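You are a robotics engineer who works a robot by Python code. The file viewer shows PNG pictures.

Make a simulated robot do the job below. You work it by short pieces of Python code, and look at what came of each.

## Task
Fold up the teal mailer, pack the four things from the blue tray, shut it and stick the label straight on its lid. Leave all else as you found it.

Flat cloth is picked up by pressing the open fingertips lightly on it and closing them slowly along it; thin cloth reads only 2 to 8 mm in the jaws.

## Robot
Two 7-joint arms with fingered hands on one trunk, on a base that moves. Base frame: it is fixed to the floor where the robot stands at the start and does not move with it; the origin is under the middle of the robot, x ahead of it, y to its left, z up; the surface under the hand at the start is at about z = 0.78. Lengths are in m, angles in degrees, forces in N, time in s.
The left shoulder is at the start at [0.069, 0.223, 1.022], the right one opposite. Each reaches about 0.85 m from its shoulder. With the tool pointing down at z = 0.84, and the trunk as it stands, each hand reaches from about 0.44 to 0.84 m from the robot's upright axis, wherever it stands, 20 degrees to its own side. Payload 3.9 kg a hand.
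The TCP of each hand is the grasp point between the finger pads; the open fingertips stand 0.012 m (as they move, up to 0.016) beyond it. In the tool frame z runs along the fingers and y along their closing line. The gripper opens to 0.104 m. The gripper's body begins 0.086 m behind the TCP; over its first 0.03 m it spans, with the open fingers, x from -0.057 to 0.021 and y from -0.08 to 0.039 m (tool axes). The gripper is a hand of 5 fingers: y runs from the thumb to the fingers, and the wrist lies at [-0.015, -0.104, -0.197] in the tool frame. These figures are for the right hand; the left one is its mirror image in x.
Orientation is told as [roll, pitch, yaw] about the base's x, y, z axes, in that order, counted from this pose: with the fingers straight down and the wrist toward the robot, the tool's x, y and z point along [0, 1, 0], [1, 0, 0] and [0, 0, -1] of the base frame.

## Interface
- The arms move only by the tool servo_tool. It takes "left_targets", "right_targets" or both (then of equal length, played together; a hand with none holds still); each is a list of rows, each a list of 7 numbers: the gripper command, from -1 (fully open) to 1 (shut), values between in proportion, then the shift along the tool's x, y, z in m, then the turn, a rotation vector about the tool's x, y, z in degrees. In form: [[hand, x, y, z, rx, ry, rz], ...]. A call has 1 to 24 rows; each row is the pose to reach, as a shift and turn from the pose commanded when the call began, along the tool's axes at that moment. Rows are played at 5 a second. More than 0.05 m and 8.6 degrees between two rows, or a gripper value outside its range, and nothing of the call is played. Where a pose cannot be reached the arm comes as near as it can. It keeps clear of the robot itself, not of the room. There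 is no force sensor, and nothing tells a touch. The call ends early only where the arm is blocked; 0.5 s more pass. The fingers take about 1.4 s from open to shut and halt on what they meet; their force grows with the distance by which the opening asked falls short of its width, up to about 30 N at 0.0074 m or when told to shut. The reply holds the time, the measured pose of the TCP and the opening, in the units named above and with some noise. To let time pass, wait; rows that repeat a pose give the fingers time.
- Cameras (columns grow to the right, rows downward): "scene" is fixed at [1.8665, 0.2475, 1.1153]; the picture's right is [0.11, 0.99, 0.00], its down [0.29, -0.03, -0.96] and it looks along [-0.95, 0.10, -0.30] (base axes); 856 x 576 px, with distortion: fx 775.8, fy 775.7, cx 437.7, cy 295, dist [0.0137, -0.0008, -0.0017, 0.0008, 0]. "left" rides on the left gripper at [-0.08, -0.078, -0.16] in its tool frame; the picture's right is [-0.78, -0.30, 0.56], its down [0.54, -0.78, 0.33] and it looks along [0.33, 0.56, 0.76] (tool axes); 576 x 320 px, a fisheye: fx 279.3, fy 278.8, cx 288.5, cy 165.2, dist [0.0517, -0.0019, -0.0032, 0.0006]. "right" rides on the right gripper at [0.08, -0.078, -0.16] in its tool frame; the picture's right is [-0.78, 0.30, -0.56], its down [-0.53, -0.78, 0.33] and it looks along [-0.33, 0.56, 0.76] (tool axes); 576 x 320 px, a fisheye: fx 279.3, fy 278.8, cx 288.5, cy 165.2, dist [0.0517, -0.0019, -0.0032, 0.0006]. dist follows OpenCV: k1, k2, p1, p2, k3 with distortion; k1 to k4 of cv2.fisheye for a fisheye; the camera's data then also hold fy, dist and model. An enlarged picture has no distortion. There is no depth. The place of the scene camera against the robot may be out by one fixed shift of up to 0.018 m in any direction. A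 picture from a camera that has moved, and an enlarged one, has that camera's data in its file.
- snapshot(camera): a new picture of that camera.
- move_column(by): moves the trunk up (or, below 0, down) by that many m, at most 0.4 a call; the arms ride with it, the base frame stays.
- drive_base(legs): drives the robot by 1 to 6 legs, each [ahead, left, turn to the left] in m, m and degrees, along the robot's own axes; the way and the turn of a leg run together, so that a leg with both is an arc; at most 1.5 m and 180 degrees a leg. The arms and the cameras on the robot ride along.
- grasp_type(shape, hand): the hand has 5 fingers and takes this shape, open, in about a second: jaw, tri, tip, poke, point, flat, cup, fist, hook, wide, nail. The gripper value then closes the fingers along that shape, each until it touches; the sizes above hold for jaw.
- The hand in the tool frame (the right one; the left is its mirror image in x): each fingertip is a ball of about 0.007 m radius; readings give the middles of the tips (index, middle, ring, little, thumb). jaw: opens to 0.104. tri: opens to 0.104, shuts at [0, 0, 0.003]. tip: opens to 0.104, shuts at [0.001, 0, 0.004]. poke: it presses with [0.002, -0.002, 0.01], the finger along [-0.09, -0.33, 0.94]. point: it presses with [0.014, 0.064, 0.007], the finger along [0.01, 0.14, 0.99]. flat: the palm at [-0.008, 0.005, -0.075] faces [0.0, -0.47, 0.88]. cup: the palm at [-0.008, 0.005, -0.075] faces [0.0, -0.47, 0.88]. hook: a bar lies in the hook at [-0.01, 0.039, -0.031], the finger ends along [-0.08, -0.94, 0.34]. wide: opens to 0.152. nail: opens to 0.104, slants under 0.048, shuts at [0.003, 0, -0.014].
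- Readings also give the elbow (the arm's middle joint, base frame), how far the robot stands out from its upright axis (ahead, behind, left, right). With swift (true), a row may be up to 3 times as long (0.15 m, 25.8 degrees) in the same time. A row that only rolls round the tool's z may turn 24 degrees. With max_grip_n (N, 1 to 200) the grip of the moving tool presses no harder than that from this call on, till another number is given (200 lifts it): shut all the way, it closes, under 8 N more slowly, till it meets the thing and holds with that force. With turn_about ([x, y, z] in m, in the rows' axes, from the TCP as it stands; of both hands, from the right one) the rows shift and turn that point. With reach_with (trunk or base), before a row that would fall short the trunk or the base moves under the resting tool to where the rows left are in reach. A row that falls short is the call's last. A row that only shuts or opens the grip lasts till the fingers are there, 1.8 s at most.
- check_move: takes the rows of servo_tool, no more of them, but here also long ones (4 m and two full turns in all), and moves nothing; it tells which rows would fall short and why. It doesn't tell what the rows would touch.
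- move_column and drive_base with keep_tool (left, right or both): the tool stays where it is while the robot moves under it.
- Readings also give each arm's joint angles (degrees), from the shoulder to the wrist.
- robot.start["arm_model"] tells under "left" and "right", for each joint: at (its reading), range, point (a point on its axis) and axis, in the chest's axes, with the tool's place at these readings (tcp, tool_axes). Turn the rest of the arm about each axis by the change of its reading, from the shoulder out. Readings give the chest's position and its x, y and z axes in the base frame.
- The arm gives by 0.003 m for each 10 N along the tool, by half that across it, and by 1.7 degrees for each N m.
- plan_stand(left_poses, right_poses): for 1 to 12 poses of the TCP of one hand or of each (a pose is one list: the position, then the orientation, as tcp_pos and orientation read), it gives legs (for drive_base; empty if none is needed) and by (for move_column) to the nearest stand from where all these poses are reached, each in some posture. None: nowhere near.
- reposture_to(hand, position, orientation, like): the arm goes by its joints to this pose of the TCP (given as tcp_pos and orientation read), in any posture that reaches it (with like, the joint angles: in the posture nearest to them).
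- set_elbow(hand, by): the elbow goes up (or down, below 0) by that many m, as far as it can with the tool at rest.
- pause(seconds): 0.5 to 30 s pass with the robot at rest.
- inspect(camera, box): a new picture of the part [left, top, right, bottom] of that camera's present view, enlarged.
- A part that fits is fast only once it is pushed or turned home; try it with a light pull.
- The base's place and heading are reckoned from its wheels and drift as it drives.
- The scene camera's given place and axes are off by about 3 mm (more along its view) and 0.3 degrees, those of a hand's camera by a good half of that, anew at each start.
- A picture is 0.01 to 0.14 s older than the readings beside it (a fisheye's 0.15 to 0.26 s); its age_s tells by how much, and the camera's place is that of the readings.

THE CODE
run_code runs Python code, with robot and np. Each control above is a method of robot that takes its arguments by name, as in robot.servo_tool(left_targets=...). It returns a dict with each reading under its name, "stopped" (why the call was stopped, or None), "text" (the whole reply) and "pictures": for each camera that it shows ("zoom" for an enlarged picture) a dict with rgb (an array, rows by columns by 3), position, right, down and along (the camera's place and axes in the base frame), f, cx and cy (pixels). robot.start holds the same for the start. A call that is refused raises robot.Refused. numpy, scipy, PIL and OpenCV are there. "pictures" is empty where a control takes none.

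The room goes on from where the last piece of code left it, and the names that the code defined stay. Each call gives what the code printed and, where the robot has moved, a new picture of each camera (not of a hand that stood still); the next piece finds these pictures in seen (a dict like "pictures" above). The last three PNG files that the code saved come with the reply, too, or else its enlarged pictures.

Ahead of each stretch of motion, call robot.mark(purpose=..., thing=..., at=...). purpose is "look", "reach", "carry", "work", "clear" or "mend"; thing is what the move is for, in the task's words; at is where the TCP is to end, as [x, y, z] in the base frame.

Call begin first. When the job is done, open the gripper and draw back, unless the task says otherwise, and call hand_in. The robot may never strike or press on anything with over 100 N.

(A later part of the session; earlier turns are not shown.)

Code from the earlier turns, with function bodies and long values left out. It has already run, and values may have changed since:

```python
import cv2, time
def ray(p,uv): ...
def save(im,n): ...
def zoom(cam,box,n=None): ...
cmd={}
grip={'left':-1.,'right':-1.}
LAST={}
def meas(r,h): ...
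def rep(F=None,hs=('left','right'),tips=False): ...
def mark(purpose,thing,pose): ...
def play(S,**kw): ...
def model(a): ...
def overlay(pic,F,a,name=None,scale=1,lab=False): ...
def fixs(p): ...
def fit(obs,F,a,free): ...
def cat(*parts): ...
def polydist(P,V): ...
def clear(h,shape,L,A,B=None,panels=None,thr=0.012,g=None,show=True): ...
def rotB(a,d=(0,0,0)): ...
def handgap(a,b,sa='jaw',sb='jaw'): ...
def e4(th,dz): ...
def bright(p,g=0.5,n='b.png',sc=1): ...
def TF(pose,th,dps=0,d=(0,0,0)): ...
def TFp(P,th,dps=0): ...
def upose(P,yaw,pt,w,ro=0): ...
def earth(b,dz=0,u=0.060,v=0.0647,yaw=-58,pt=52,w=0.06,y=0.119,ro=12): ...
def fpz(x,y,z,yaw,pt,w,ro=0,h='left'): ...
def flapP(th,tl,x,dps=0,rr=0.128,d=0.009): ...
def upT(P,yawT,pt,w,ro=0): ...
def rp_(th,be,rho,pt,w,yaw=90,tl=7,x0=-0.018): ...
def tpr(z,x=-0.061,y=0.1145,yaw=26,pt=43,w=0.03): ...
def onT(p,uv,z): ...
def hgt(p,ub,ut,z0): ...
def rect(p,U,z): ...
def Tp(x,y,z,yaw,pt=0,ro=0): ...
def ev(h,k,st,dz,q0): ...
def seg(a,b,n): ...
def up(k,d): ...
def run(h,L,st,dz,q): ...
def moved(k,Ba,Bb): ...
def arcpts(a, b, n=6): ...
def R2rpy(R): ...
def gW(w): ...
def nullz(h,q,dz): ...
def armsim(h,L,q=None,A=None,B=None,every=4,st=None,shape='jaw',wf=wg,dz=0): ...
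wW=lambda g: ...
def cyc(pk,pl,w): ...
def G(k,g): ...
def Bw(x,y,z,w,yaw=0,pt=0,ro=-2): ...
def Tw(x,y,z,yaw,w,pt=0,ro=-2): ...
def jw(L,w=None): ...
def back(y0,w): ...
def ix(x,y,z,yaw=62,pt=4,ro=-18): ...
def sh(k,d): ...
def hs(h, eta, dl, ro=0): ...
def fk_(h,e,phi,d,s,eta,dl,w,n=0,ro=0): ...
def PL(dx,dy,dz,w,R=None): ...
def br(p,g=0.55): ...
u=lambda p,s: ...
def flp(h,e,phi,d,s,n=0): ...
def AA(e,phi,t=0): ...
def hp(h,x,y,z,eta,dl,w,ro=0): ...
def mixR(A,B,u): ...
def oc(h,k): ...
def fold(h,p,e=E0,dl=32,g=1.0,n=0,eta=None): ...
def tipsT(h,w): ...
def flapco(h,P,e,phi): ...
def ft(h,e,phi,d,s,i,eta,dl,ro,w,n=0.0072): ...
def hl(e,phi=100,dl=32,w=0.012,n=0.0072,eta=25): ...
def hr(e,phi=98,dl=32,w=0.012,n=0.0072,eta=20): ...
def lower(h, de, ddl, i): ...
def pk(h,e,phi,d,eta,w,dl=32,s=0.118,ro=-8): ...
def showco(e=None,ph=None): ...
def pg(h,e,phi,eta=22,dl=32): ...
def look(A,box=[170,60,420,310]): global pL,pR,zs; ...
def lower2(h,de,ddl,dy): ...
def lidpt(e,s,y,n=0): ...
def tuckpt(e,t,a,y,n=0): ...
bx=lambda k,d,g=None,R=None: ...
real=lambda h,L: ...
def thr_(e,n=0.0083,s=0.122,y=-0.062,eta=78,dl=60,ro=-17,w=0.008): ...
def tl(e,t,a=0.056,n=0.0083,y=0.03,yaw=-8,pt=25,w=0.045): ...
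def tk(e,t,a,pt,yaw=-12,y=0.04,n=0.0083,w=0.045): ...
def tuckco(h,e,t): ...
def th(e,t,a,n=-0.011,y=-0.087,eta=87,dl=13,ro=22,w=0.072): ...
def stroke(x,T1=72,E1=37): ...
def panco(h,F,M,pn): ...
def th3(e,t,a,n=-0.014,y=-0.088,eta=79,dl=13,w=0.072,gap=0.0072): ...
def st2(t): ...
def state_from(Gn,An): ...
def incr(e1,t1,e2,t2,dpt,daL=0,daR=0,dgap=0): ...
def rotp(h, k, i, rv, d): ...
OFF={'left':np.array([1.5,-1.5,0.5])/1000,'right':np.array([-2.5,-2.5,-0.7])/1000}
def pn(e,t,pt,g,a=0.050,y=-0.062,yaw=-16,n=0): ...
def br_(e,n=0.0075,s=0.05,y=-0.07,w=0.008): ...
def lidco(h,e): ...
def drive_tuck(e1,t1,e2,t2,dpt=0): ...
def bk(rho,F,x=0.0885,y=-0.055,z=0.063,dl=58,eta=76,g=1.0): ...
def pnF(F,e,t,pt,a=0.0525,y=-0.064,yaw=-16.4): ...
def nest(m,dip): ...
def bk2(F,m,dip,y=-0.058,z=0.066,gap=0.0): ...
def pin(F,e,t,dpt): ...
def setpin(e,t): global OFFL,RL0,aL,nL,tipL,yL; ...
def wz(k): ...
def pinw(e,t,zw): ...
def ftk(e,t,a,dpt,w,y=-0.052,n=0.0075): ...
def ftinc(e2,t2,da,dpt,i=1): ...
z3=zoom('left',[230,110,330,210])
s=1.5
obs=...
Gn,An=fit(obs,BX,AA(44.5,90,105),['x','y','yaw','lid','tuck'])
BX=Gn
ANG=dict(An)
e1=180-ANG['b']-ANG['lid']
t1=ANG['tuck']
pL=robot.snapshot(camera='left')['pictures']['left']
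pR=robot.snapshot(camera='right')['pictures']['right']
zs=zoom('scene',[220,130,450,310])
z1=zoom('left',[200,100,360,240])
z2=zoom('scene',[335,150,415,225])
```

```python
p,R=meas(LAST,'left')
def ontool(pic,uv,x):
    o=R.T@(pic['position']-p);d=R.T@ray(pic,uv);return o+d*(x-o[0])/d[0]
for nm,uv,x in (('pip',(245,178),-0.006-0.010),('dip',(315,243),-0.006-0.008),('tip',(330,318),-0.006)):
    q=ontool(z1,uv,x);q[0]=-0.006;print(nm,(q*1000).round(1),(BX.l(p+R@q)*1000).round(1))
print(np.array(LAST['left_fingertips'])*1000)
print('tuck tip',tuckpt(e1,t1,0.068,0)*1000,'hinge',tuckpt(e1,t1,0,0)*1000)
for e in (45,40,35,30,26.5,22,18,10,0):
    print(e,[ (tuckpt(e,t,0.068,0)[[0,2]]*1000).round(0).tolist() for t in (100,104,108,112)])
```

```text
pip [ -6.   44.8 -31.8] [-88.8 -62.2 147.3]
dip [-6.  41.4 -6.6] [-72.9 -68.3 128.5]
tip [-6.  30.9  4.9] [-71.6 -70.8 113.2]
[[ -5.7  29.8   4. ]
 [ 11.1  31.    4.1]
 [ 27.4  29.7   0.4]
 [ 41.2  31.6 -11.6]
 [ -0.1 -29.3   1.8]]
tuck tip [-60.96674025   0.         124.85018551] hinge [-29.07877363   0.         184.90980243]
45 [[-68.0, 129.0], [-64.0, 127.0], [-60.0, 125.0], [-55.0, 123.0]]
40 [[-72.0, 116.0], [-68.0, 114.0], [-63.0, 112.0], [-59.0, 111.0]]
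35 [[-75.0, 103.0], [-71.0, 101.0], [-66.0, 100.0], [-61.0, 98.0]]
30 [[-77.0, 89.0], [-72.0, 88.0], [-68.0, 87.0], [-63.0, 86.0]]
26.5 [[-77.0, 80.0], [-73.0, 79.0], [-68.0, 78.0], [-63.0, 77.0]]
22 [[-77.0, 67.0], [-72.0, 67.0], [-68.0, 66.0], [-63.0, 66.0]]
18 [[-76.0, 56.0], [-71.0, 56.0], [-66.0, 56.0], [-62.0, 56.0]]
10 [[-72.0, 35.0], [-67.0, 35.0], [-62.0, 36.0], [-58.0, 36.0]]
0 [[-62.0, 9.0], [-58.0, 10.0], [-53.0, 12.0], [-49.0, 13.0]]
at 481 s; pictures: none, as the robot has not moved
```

```python
Rr=BX.R.T@cmd['right'][1];TR=np.array(LAST['right_fingertips'])@Rr.T;pr0=BX.l(meas(LAST,'right')[0]);offr=BX.l(cmd['right'][0])-pr0
def gapr(p,e):
    M_=model(AA(e,90,107));P=p+TR;return min((polydist(P,M_[k])-0.007-0.00125).min() for k in('b','lid'))
print('gap now',gapr(pr0,e1))
def rk(p): return (BX.w(p+offr),cmd['right'][1],grip['right'])
K0=[]
for dz in (0.008,0.016,0.024,0.032,0.045,0.06,0.075):
    dy=0.02*dz/0.075;x=0.02
    while gapr(pr0+[x,dy,dz],e1)>0.0005: x-=0.0002
    p_=pr0+[x,dy,dz];K0.append(p_);o=lidpt(e1,0,0)
    print(dz,round(x,4),(np.array([[(q-o)@(lidpt(e1,*a)-o) for a in ((1,0,0),(0,1,0),(0,0,1))] for q in p_+TR])*1000).round(0).tolist())
def onlid(e,s=0.075,y=-0.07,n=0.0083): return lidpt(e,s,y,n)-TR[2]
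L=[rk(p) for p in K0]
clear('right','jaw',[(BX.w(p),cmd['right'][1],grip['right']) for p in K0],AA(e1,90,107),thr=0.008)
for e in (45,35,25,15,0):
    print(e,gapr(onlid(e),e));clear('right','jaw',[(BX.w(onlid(e)),cmd['right'][1],grip['right'])],AA(e,90,107),thr=0.008)
armsim('right',L+[rk(onlid(e)) for e in (40,30,20,10,0)],every=2)
```

```text
gap now 0.001582292957401253
0.008 -0.0014 [[-20.0, -59.0, 17.0], [-21.0, -73.0, 7.0], [-22.0, -88.0, 0.0], [-18.0, -109.0, 0.0], [-4.0, -61.0, 8.0]]
0.016 -0.0056 [[-11.0, -57.0, 20.0], [-12.0, -71.0, 10.0], [-13.0, -85.0, 3.0], [-10.0, -106.0, 3.0], [4.0, -58.0, 10.0]]
0.024 -0.0062 [[-5.0, -55.0, 25.0], [-6.0, -69.0, 15.0], [-7.0, -83.0, 8.0], [-4.0, -104.0, 8.0], [10.0, -56.0, 16.0]]
0.032 -0.013 [[5.0, -53.0, 26.0], [4.0, -66.0, 16.0], [3.0, -81.0, 9.0], [7.0, -102.0, 9.0], [21.0, -54.0, 16.0]]
0.045 -0.026 [[24.0, -49.0, 26.0], [23.0, -63.0, 16.0], [22.0, -78.0, 9.0], [25.0, -99.0, 9.0], [39.0, -51.0, 17.0]]
0.06 -0.0412 [[45.0, -45.0, 26.0], [44.0, -59.0, 16.0], [43.0, -74.0, 9.0], [47.0, -95.0, 9.0], [60.0, -47.0, 16.0]]
0.075 -0.0562 [[66.0, -41.0, 26.0], [65.0, -55.0, 16.0], [64.0, -70.0, 9.0], [68.0, -91.0, 9.0], [82.0, -43.0, 16.0]]
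  0 ['b-thumb 2', 'ebr-fing 5', 'lid-thumb 2', 'dr-fing 8', 'sr-fing 6', 'ir-fing 8']
  1 ['b-fing -1', 'ebr-fing 4', 'lid-fing -1', 'dr-fing 0', 'sr-fing 5', 'rr-fing 4', 'ir-fing 4']
  2 ['b-fing 1', 'lid-fing 1', 'dr-fing 2', 'sr-fing 8', 'rr-fing 5', 'ir-fing 5']
  3 ['b-fing 2', 'lid-fing 0', 'dr-fing 4']
  4 ['lid-fing 0', 'dr-fing 6']
  5 ['lid-fing 0']
  6 ['lid-fing 0']
45 -0.0004090876610305606
  0 ['lid-fing -1']
35 -9.7615582547972e-05
  0 ['lid-fing 0']
25 -7.099743404410919e-05
  0 ['lid-fing 0']
15 -4.070283973448322e-05
  0 ['lid-fing 0']
0 9.595106504161005e-06
  0 ['lid-fing 1']
   0 [ 77  16 -71  55  73 -62  59] m31 elb [ 0.07 -0.14  0.27] wr [0.33 0.02 0.27] sign537 box63
   2 [ 78  17 -71  58  73 -64  62] m33 elb [ 0.07 -0.15  0.27] wr [0.32 0.02 0.28] sign535 box72
   4 [ 79  20 -71  67  72 -66  67] m39 elb [ 0.07 -0.16  0.28] wr [0.3  0.03 0.3 ] sign530 box84
   6 [ 81  24 -71  77  71 -70  75] m44 elb [ 0.06 -0.18  0.29] wr [0.27 0.03 0.33] sign520 box107
   8 [ 79  27 -72  84  70 -70  79] m44 elb [ 0.05 -0.2   0.28] wr [0.25 0.03 0.33] sign516 box101
   10 [ 77  28 -73  86  68 -68  80] m46 elb [ 0.05 -0.2   0.27] wr [0.24 0.03 0.3 ] sign512 box80
   11 [ 76  28 -74  87  67 -67  81] m48 elb [ 0.05 -0.21  0.26] wr [0.24 0.03 0.29] sign511 box68
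 => right rows 12 margin 31 err 0.000 sign 511 box 63 table 216 jump 5
at 481 s; pictures: none, as the robot has not moved
```

```python
K0[1]=K0[1]+[0.0022,0,0];K0[2]=K0[2]+[0.0004,0,0]
cL0=(*cmd['left'],grip['left'])
kR=[rk(p) for p in K0[:6]]+[rk(onlid(44.9,0.072,n=0.0086))]
kR2=[rk(onlid(41,0.075)),rk(onlid(37,0.075))]
S=cat(dict(right=kR,vp=0.016,e=1.2),dict(right=kR2,left=[bx(cL0,[-0.002,0,-0.014])],vp=0.004,e=1.2))
print(len(S['right']))
mark('work','lid of the teal mailer',kR2[-1])
play(S);rep(tips=True);print(lidco('right',39.5),tuckco('left',39.5,108))
look(AA(39.5,90,108),[220,130,450,310])
```

```text
13
left t 483.8 tcp [-96.1 -62.1  76.8] dev mm [ 0.7  0.6 -0.2] deg 0.2 w 0.0449 q [ 45  17 -88 112 -44 -87  93] elb [-0.01  0.46  0.11]
   tips [[-74.5, -69.3, 97.3], [-72.0, -53.7, 94.6], [-70.7, -36.3, 94.6], [-75.3, -20.0, 101.8], [-114.4, -62.0, 53.8]]
right t 483.8 tcp [ 27.5 -46.4 145.3] dev mm [-0.6 -2.8  2. ] deg 0.3 w 0.0012 q [ 80  27 -71  83  71 -71  78] elb [ 0.06 -0.2   0.29]
   tips [[35.9, -41.0, 141.8], [30.0, -54.6, 134.1], [24.6, -69.6, 130.1], [22.9, -90.4, 130.7], [19.2, -42.5, 146.2]]
[[76.0, -41.0, 23.0], [75.0, -55.0, 13.0], [77.0, -70.0, 6.0], [79.0, -90.0, 6.0], [91.0, -43.0, 15.0]] [[85.0, -69.0, 5.0], [86.0, -54.0, 2.0], [86.0, -36.0, 0.0], [81.0, -20.0, 7.0], [140.0, -62.0, 26.0]]
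at 484 s; pictures: scene, right, left, rl.png, s.png
```

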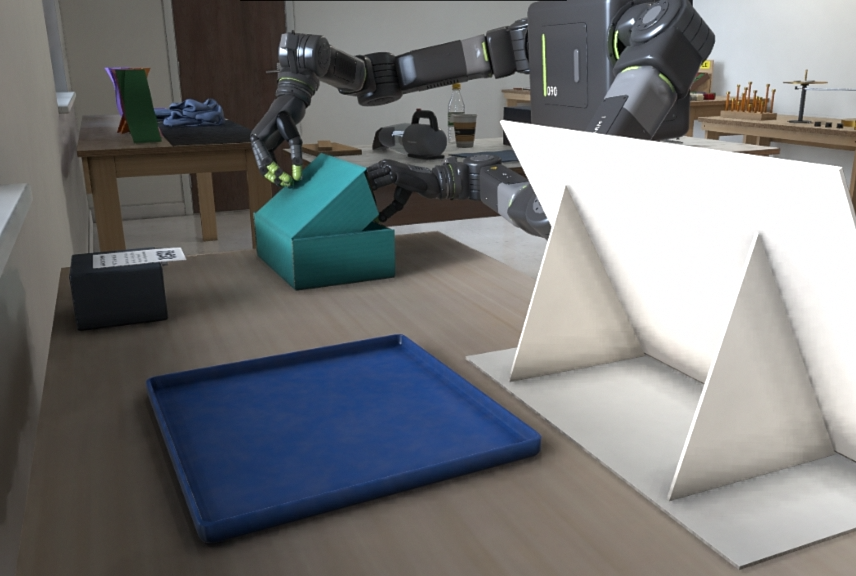

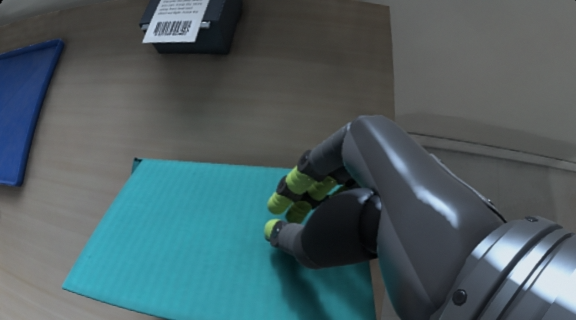

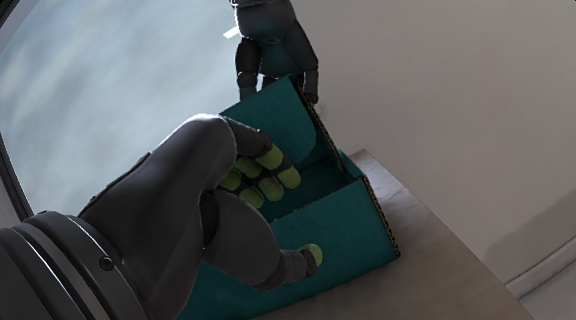

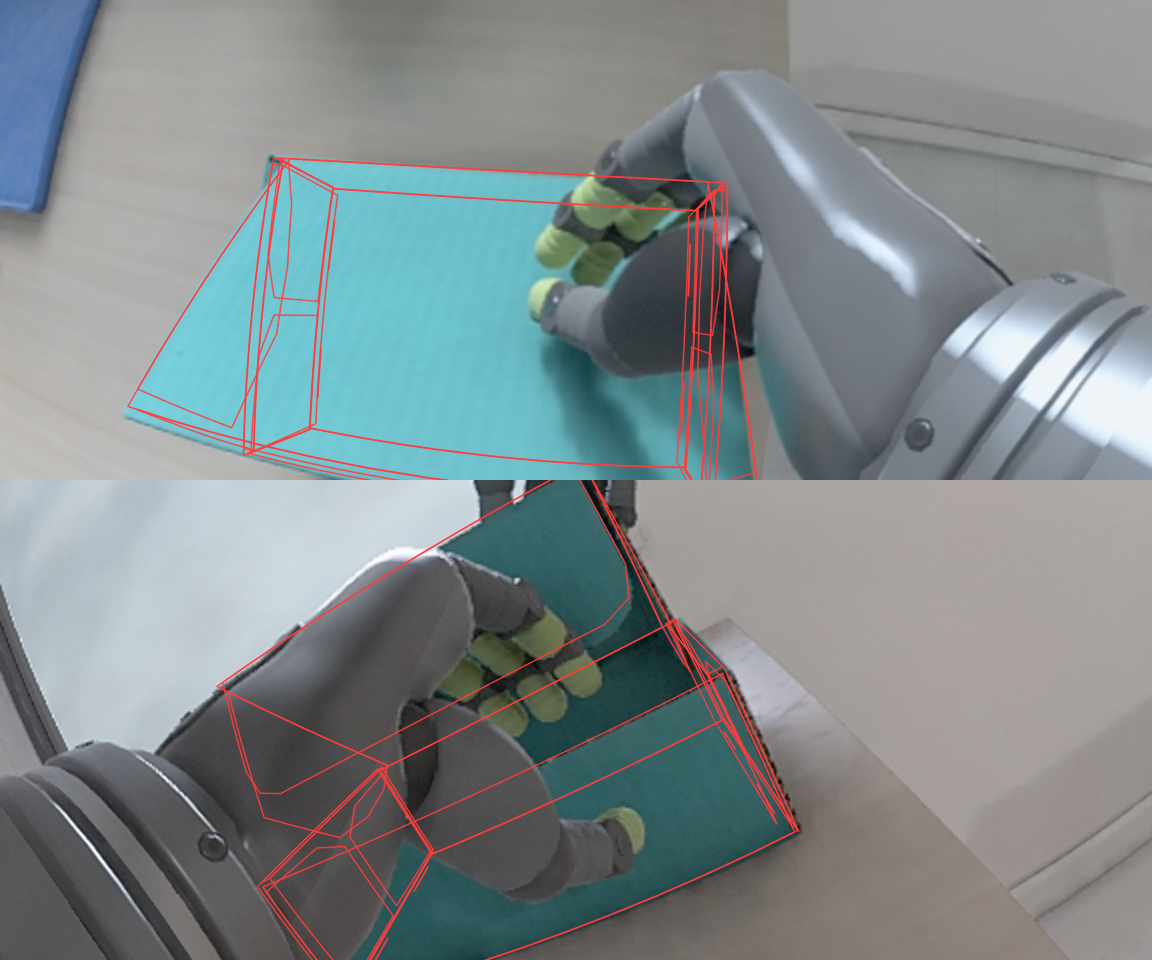

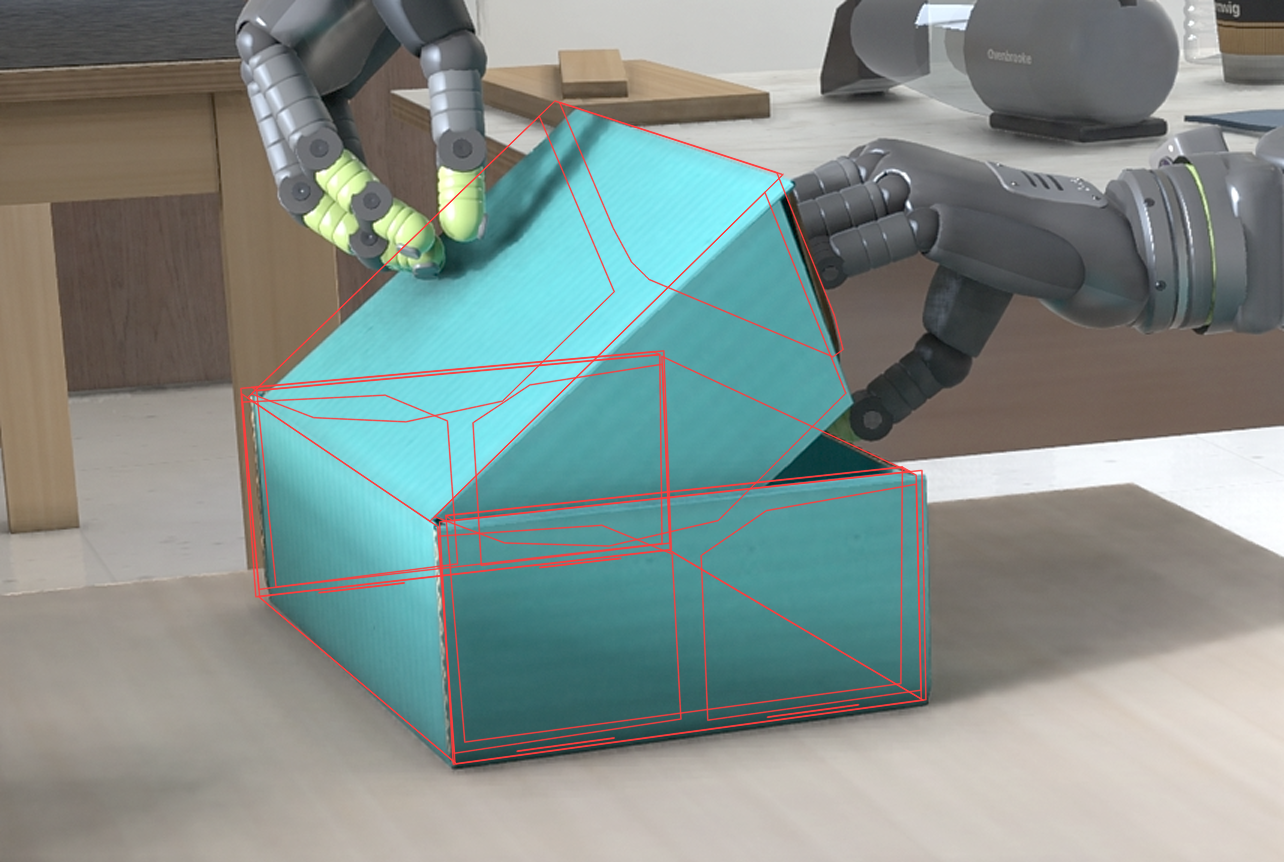

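```python
z1=zoom('left',[250,90,410,270]);overlay(br(z1,0.6),BX,AA(37.5,90,108),'zl.png',1.5)
z2=fixs(zoom('scene',[335,150,415,250]));overlay(br(z2,0.6),BX,AA(37.5,90,108),'zs.png',1.5)
print(z1['rgb'].shape,z2['rgb'].shape)
```

```text
(576, 576, 3) (575, 856, 3)
at 484 s; pictures: zl.png, zs.png
```

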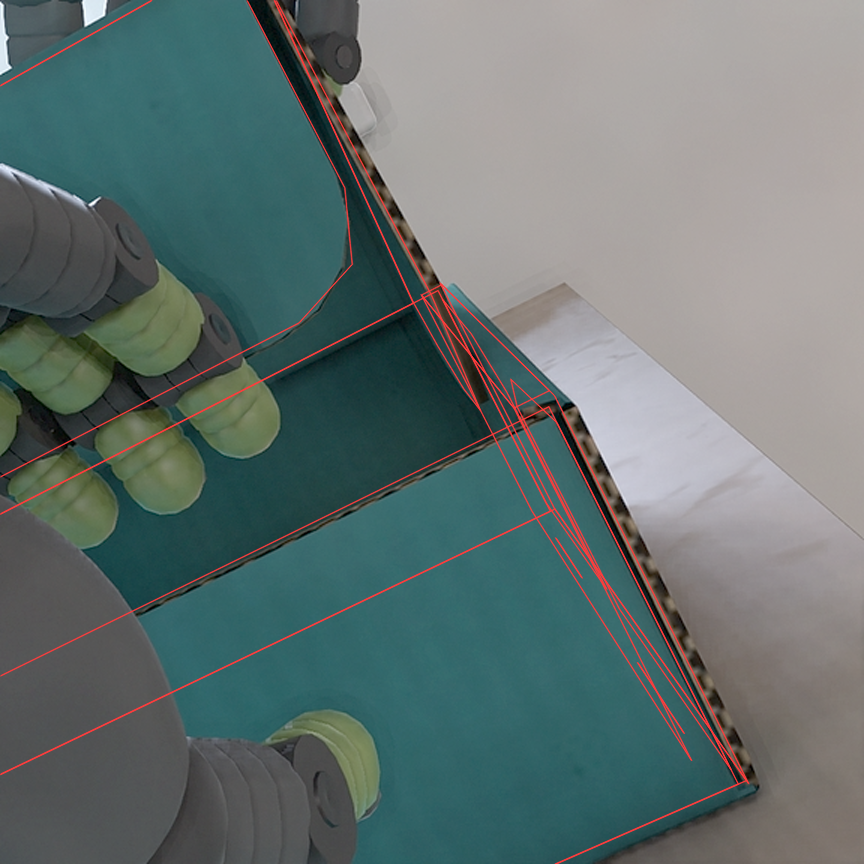

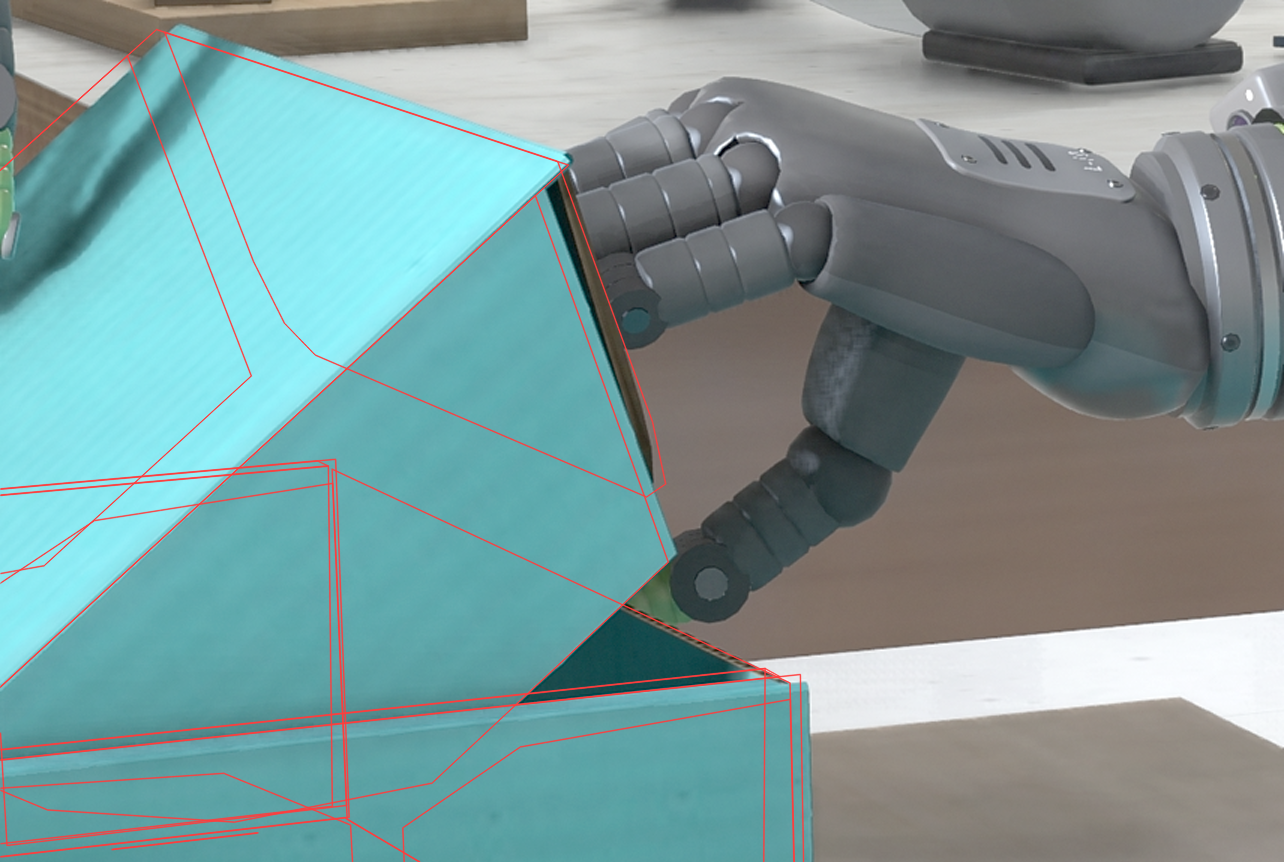

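```python
cL0=(*cmd['left'],grip['left'])
S=cat(dict(right=[rk(onlid(e,0.075)) for e in (31,25,19)],left=[bx(cL0,d) for d in ([-0.002,0,-0.002],[-0.0035,0,-0.003],[-0.007,0,-0.003])],vp=0.004,e=1.2))
print(len(S['right']))
mark('work','tuck of the mailer lid',S['right'][-1])
play(S);rep(tips=True);print(lidco('right',20),tuckco('left',20,104))
look(AA(20,90,104),[220,130,450,310])
```

```text
7
left t 485.8 tcp [-104.3  -61.2   73. ] dev mm [-0.4  1.5 -1. ] deg 0.4 w 0.0452 q [ 44  17 -89 113 -45 -87  93] elb [-0.02  0.46  0.11]
   tips [[-82.6, -68.3, 93.4], [-79.6, -51.4, 90.9], [-79.4, -35.7, 90.9], [-83.6, -19.1, 98.0], [-122.5, -61.2, 50.0]]
right t 485.8 tcp [ 13.2 -46.5 128.8] dev mm [-1.5 -2.9  5. ] deg 0.2 w 0.001 q [ 79  29 -73  86  70 -69  80] elb [ 0.05 -0.21  0.28]
   tips [[21.6, -41.1, 125.3], [15.7, -54.7, 117.6], [7.9, -69.7, 115.0], [8.6, -90.5, 114.1], [5.0, -42.7, 129.7]]
[[72.0, -41.0, 26.0], [75.0, -55.0, 17.0], [81.0, -70.0, 12.0], [80.0, -90.0, 11.0], [89.0, -43.0, 25.0]] [[37.0, -68.0, 14.0], [39.0, -51.0, 11.0], [39.0, -36.0, 11.0], [33.0, -19.0, 16.0], [84.0, -61.0, 49.0]]
at 486 s; pictures: scene, right, left, rl.png, s.png
```

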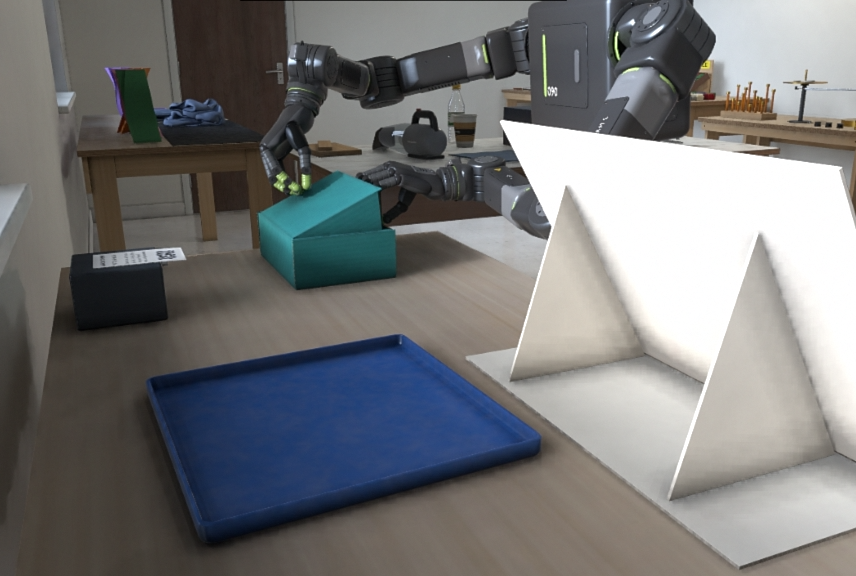

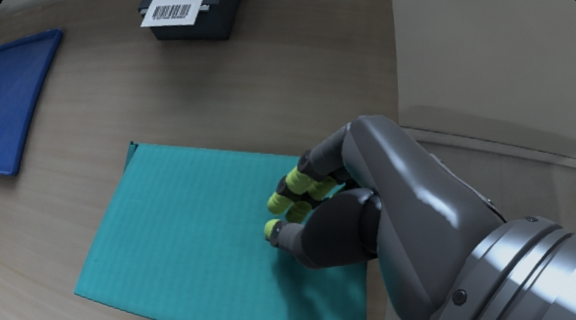

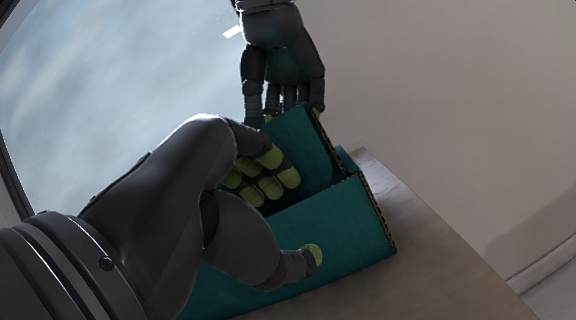

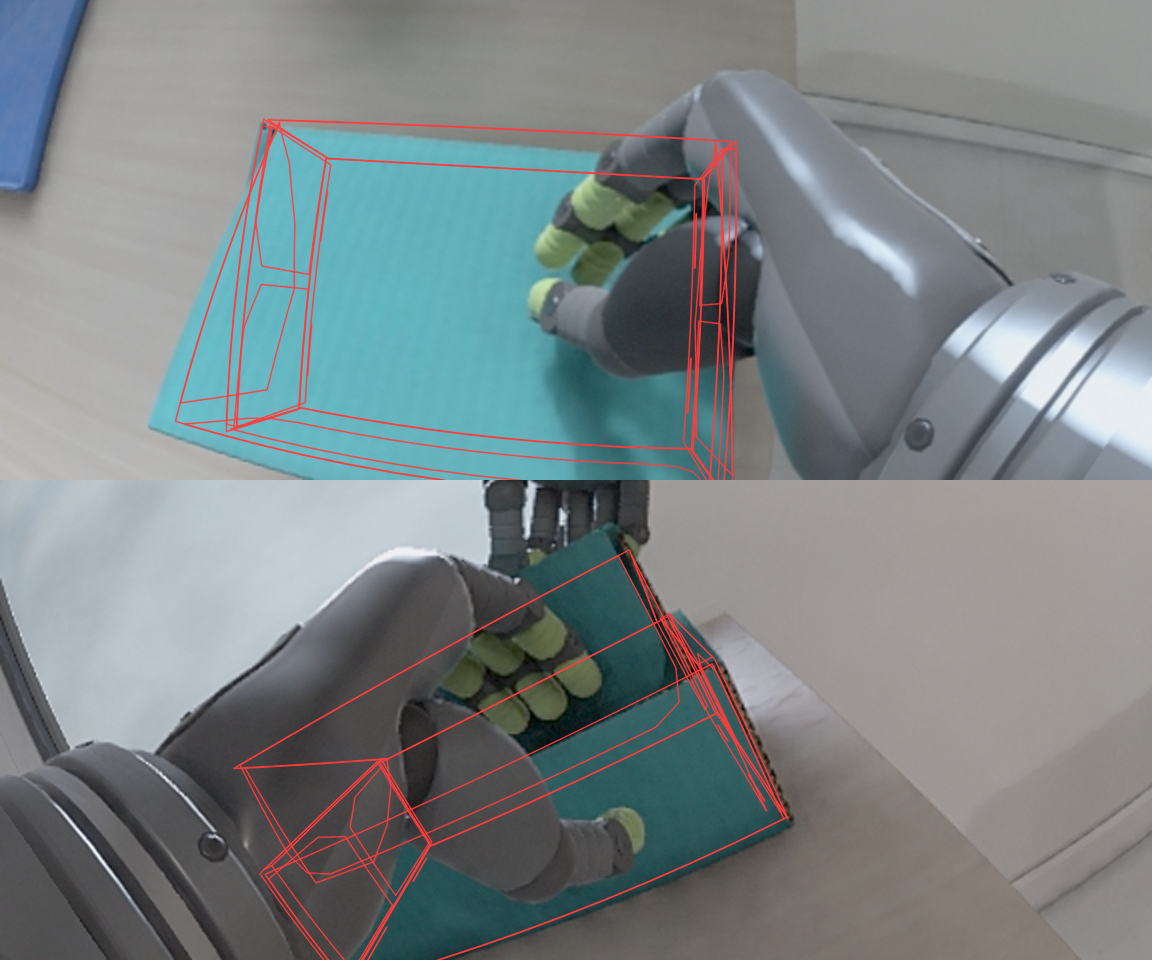

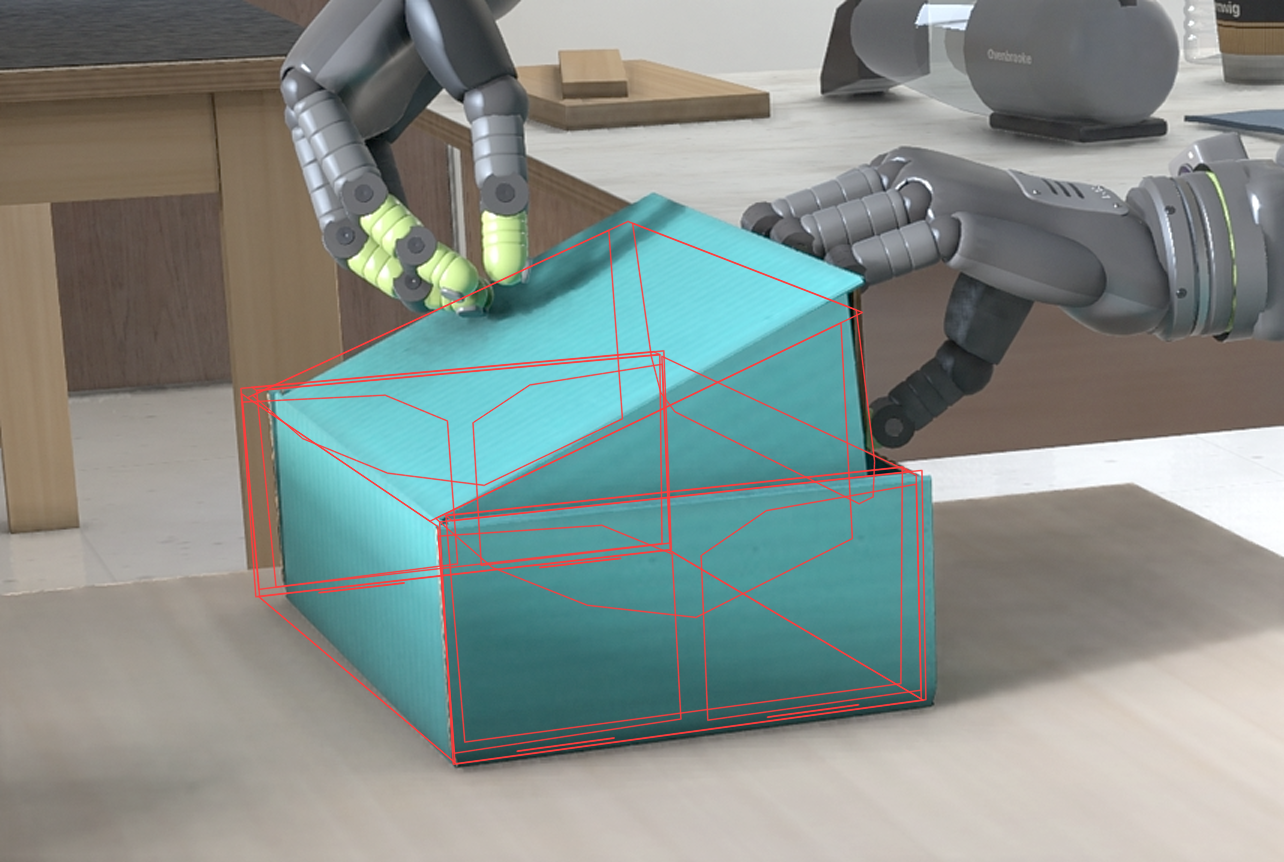

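```python
z1=zoom('left',[250,90,410,270]);save(cv2.resize(br(z1,0.5)['rgb'],None,fx=1.5,fy=1.5,interpolation=cv2.INTER_CUBIC),'zl.png')
z2=fixs(zoom('scene',[335,170,415,250]));save(cv2.resize(br(z2,0.5)['rgb'],None,fx=1.5,fy=1.5,interpolation=cv2.INTER_CUBIC),'zs.png')
```

```text
at 486 s; pictures: zl.png, zs.png
```

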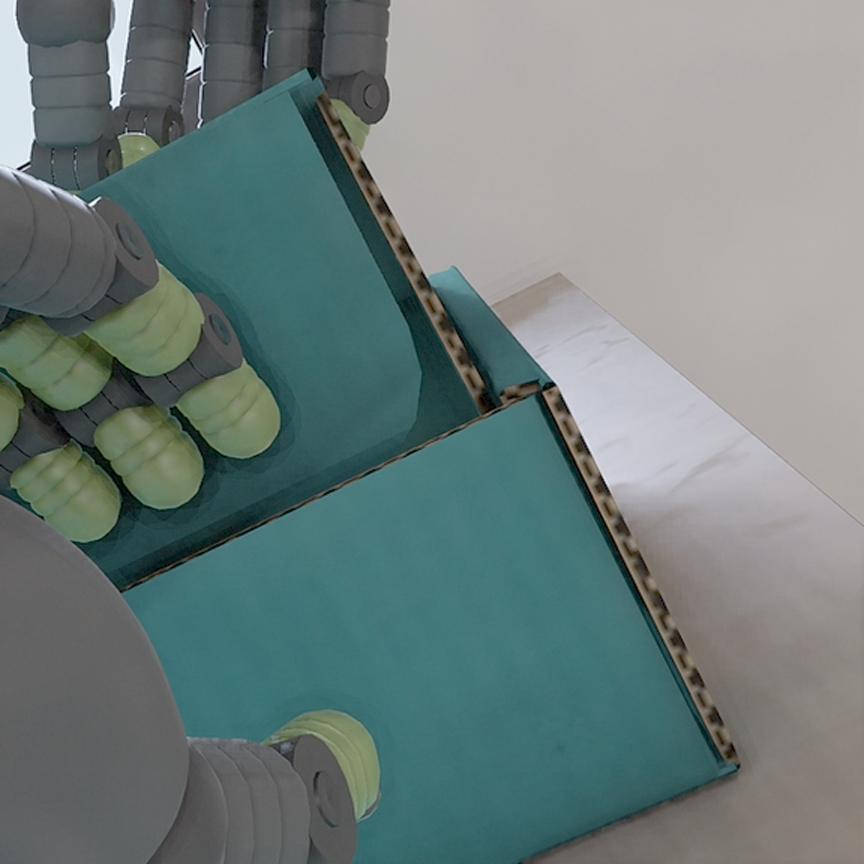

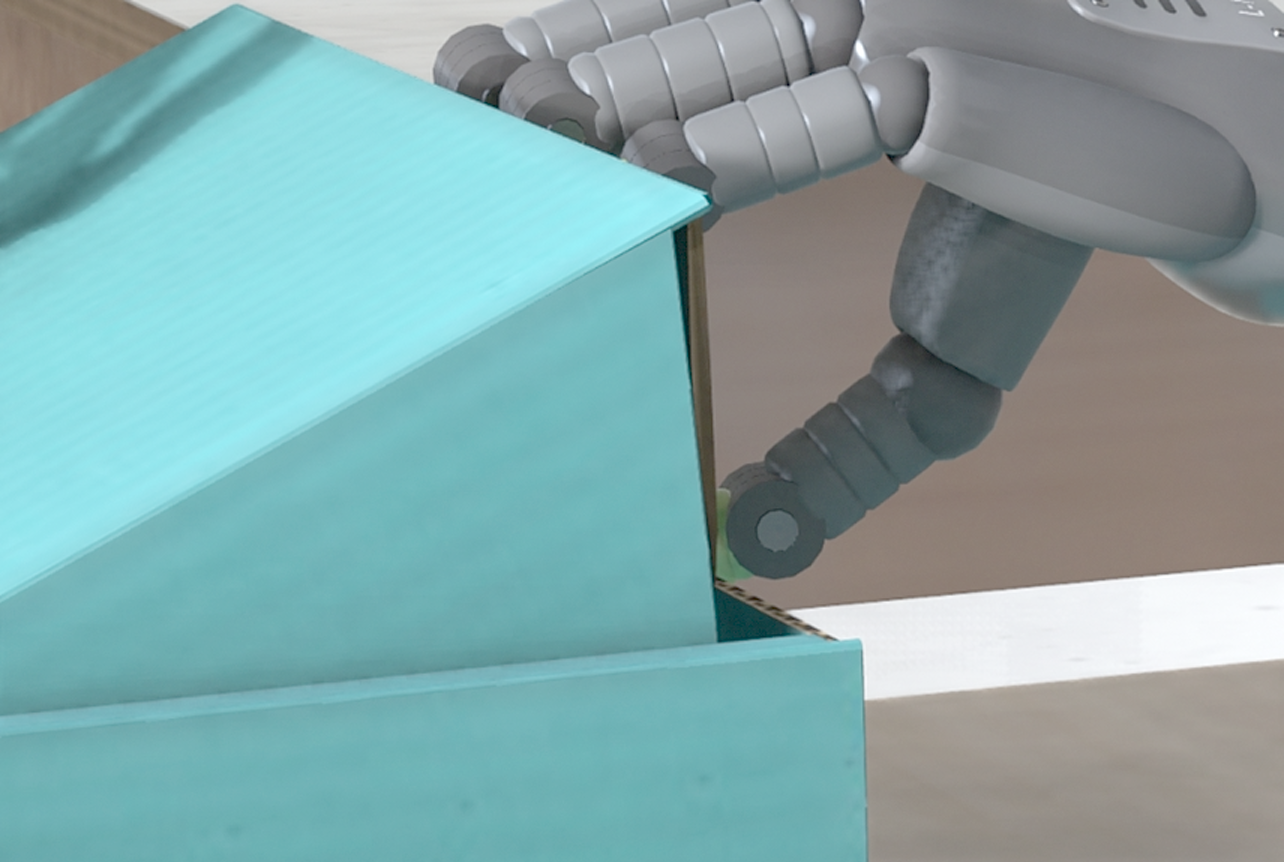

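```python
obs=[(zs,u((456,766),1.5),'sl',0),(zs,u((935,703),1.5),'sl',3),(zs,u((931,477),1.5),'sl',2),(zs,u((288,596),1.5),'sr',3),(zs,u((270,393),1.5),'sr',2),
(z2,u((706,200),1.5),'lid',2),(z2,u((236,8),1.5),'lid',1),(z1,u((738,768),1.5),'sr',0),(z1,u((553,385),1.5),'sr',1),(z1,u((313,72),1.5),'lid',1),(z1,u((410,340),1.5),'tuck',(0,1)),(pR,u((150,426+160),2),'lid',2)]
B1,A1=fit(obs,BX,AA(23,90,106),['x','y','yaw','lid','tuck'])
e1=180-A1['b']-A1['lid'];t1=A1['tuck'];print(e1,t1,tuckpt(e1,t1,0.068,0)*1000)
overlay(br(z1,0.5),B1,A1,'zl.png',1.5);overlay(br(zs,0.7),B1,A1,'s.png',1.5);
```

```text
fit {'x': -7.7, 'y': -1.9, 'yaw': -2.1, 'lid': -1.1, 'tuck': -19.0} -> {'lid': 66.9, 'tuck': 87.0} T [0.2752 0.1714] 2.1 res [ 0.8 -2.4  0.3 -1.4  0.4 -2.4 -1.  -2.3  0.3 -3.7 -0.6  0.1 -2.5 -0.8
 -0.6  2.8 -2.2  0.8  0.   1.   0.   2.4 -0.6]
24.065826460385935 87.02794186701476 [-91.52535318   0.          78.43101626]
at 486 s; pictures: zl.png, s.png
```

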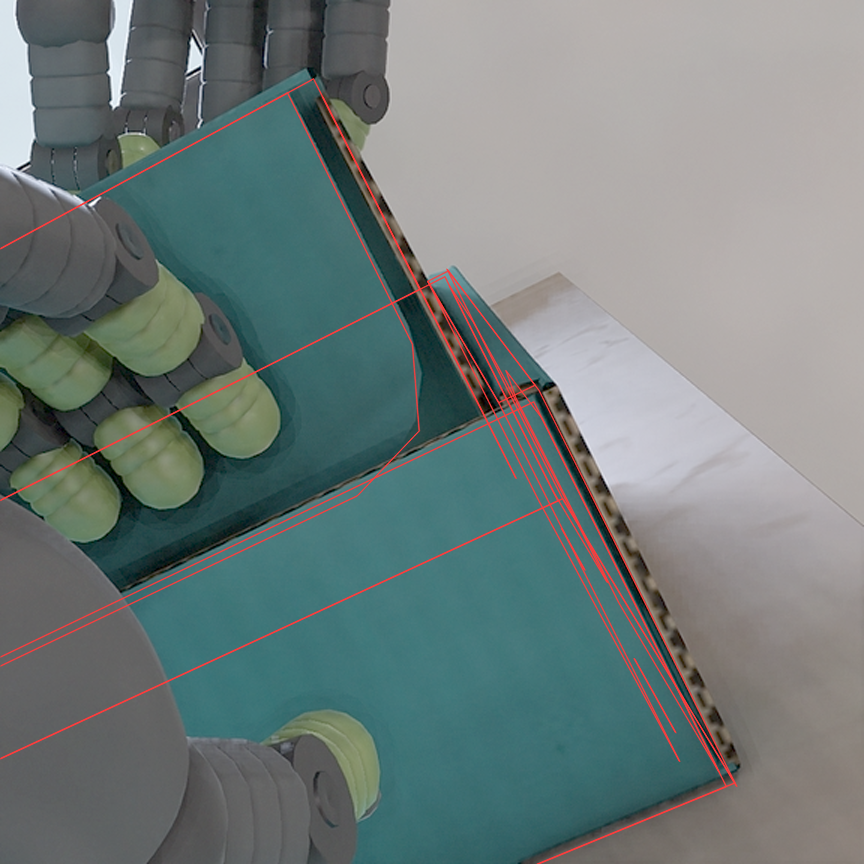

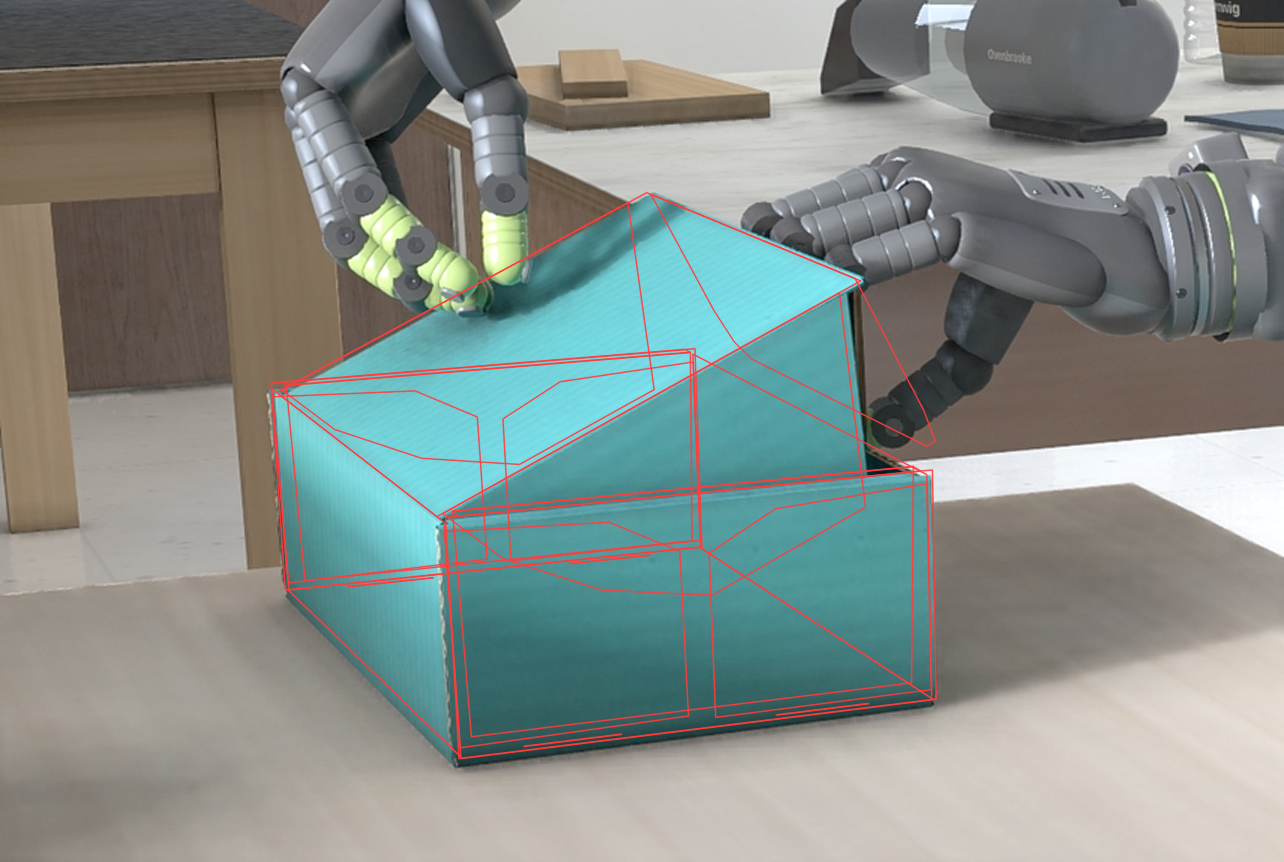

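```python
BX=B1;ANG.update(lid=A1['lid'],tuck=112);t1=112
Rr=BX.R.T@cmd['right'][1];TR=np.array(LAST['right_fingertips'])@Rr.T;offr=-OFF['right']
ring=BX.l(cmd['right'][0])-offr+TR[2];print('ring cmd',ring*1000)
cL0=(*cmd['left'],grip['left']);tipL=BX.l(cL0[0]+cL0[1]@np.array(LAST['left_fingertips'][1]))+OFF['left'];print('left mid',tipL*1000)
o=lambda e,s=0.072:rk(onlid(e,s,y=ring[1]))
S=cat(dict(right=[o(18,0.069),o(14)],left=[bx(cL0,[-0.001,0,0]),bx(cL0,[-0.006,0,0])],vp=0.004,e=1.0),
      dict(right=[o(10),o(4)],left=[bx(cL0,[-0.017,0.008,0.008]),bx(cL0,[-0.017,0.045,0.028])],vp=0.014,e=1.0))
print(len(S['right']));clear('left','jaw',real('left',S['left'][4:]),AA(12,90,96),thr=0.006);print([handgap(a,b)[0] for a,b in zip(S['left'],S['right'])])
mark('work','lid of the teal mailer',S['right'][-1])
play(S);rep(tips=True);print(lidco('right',7))
look(AA(7,90,94),[220,130,450,310])
```

```text
ring cmd [ 18.93090716 -66.73989444 110.03406276]
left mid [-68.00118481 -55.22492686  92.45183462]
9
  0 ['tuck-fing 2']
  1 ['tuck-fing 6']
[77, 77, 75, 74, 78, 77, 75, 73, 73]
left t 488.1 tcp [-109.4  -20.4  101.2] dev mm [ 1.5 -1.  -0.8] deg 0.3 w 0.0462 q [ 45  24 -89 124 -44 -90  90] elb [-0.02  0.5   0.12]
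   tips [[-87.5, -26.7, 121.6], [-83.7, -9.7, 118.8], [-85.4, 6.0, 119.1], [-90.2, 22.5, 126.2], [-127.6, -20.9, 78.2]]
right t 488.1 tcp [ 13.3 -44.9 105.9] dev mm [-0.5 -4.1  2.6] deg 0.3 w 0.0012 q [ 76  30 -74  88  68 -67  81] elb [ 0.04 -0.21  0.27]
   tips [[21.5, -39.3, 102.4], [16.1, -53.0, 94.7], [13.4, -68.7, 88.7], [10.3, -89.0, 91.1], [4.9, -41.4, 106.9]]
[[61.0, -39.0, 19.0], [66.0, -53.0, 11.0], [68.0, -69.0, 4.0], [71.0, -89.0, 6.0], [78.0, -41.0, 21.0]]
at 488 s; pictures: scene, right, left, rl.png, s.png
```

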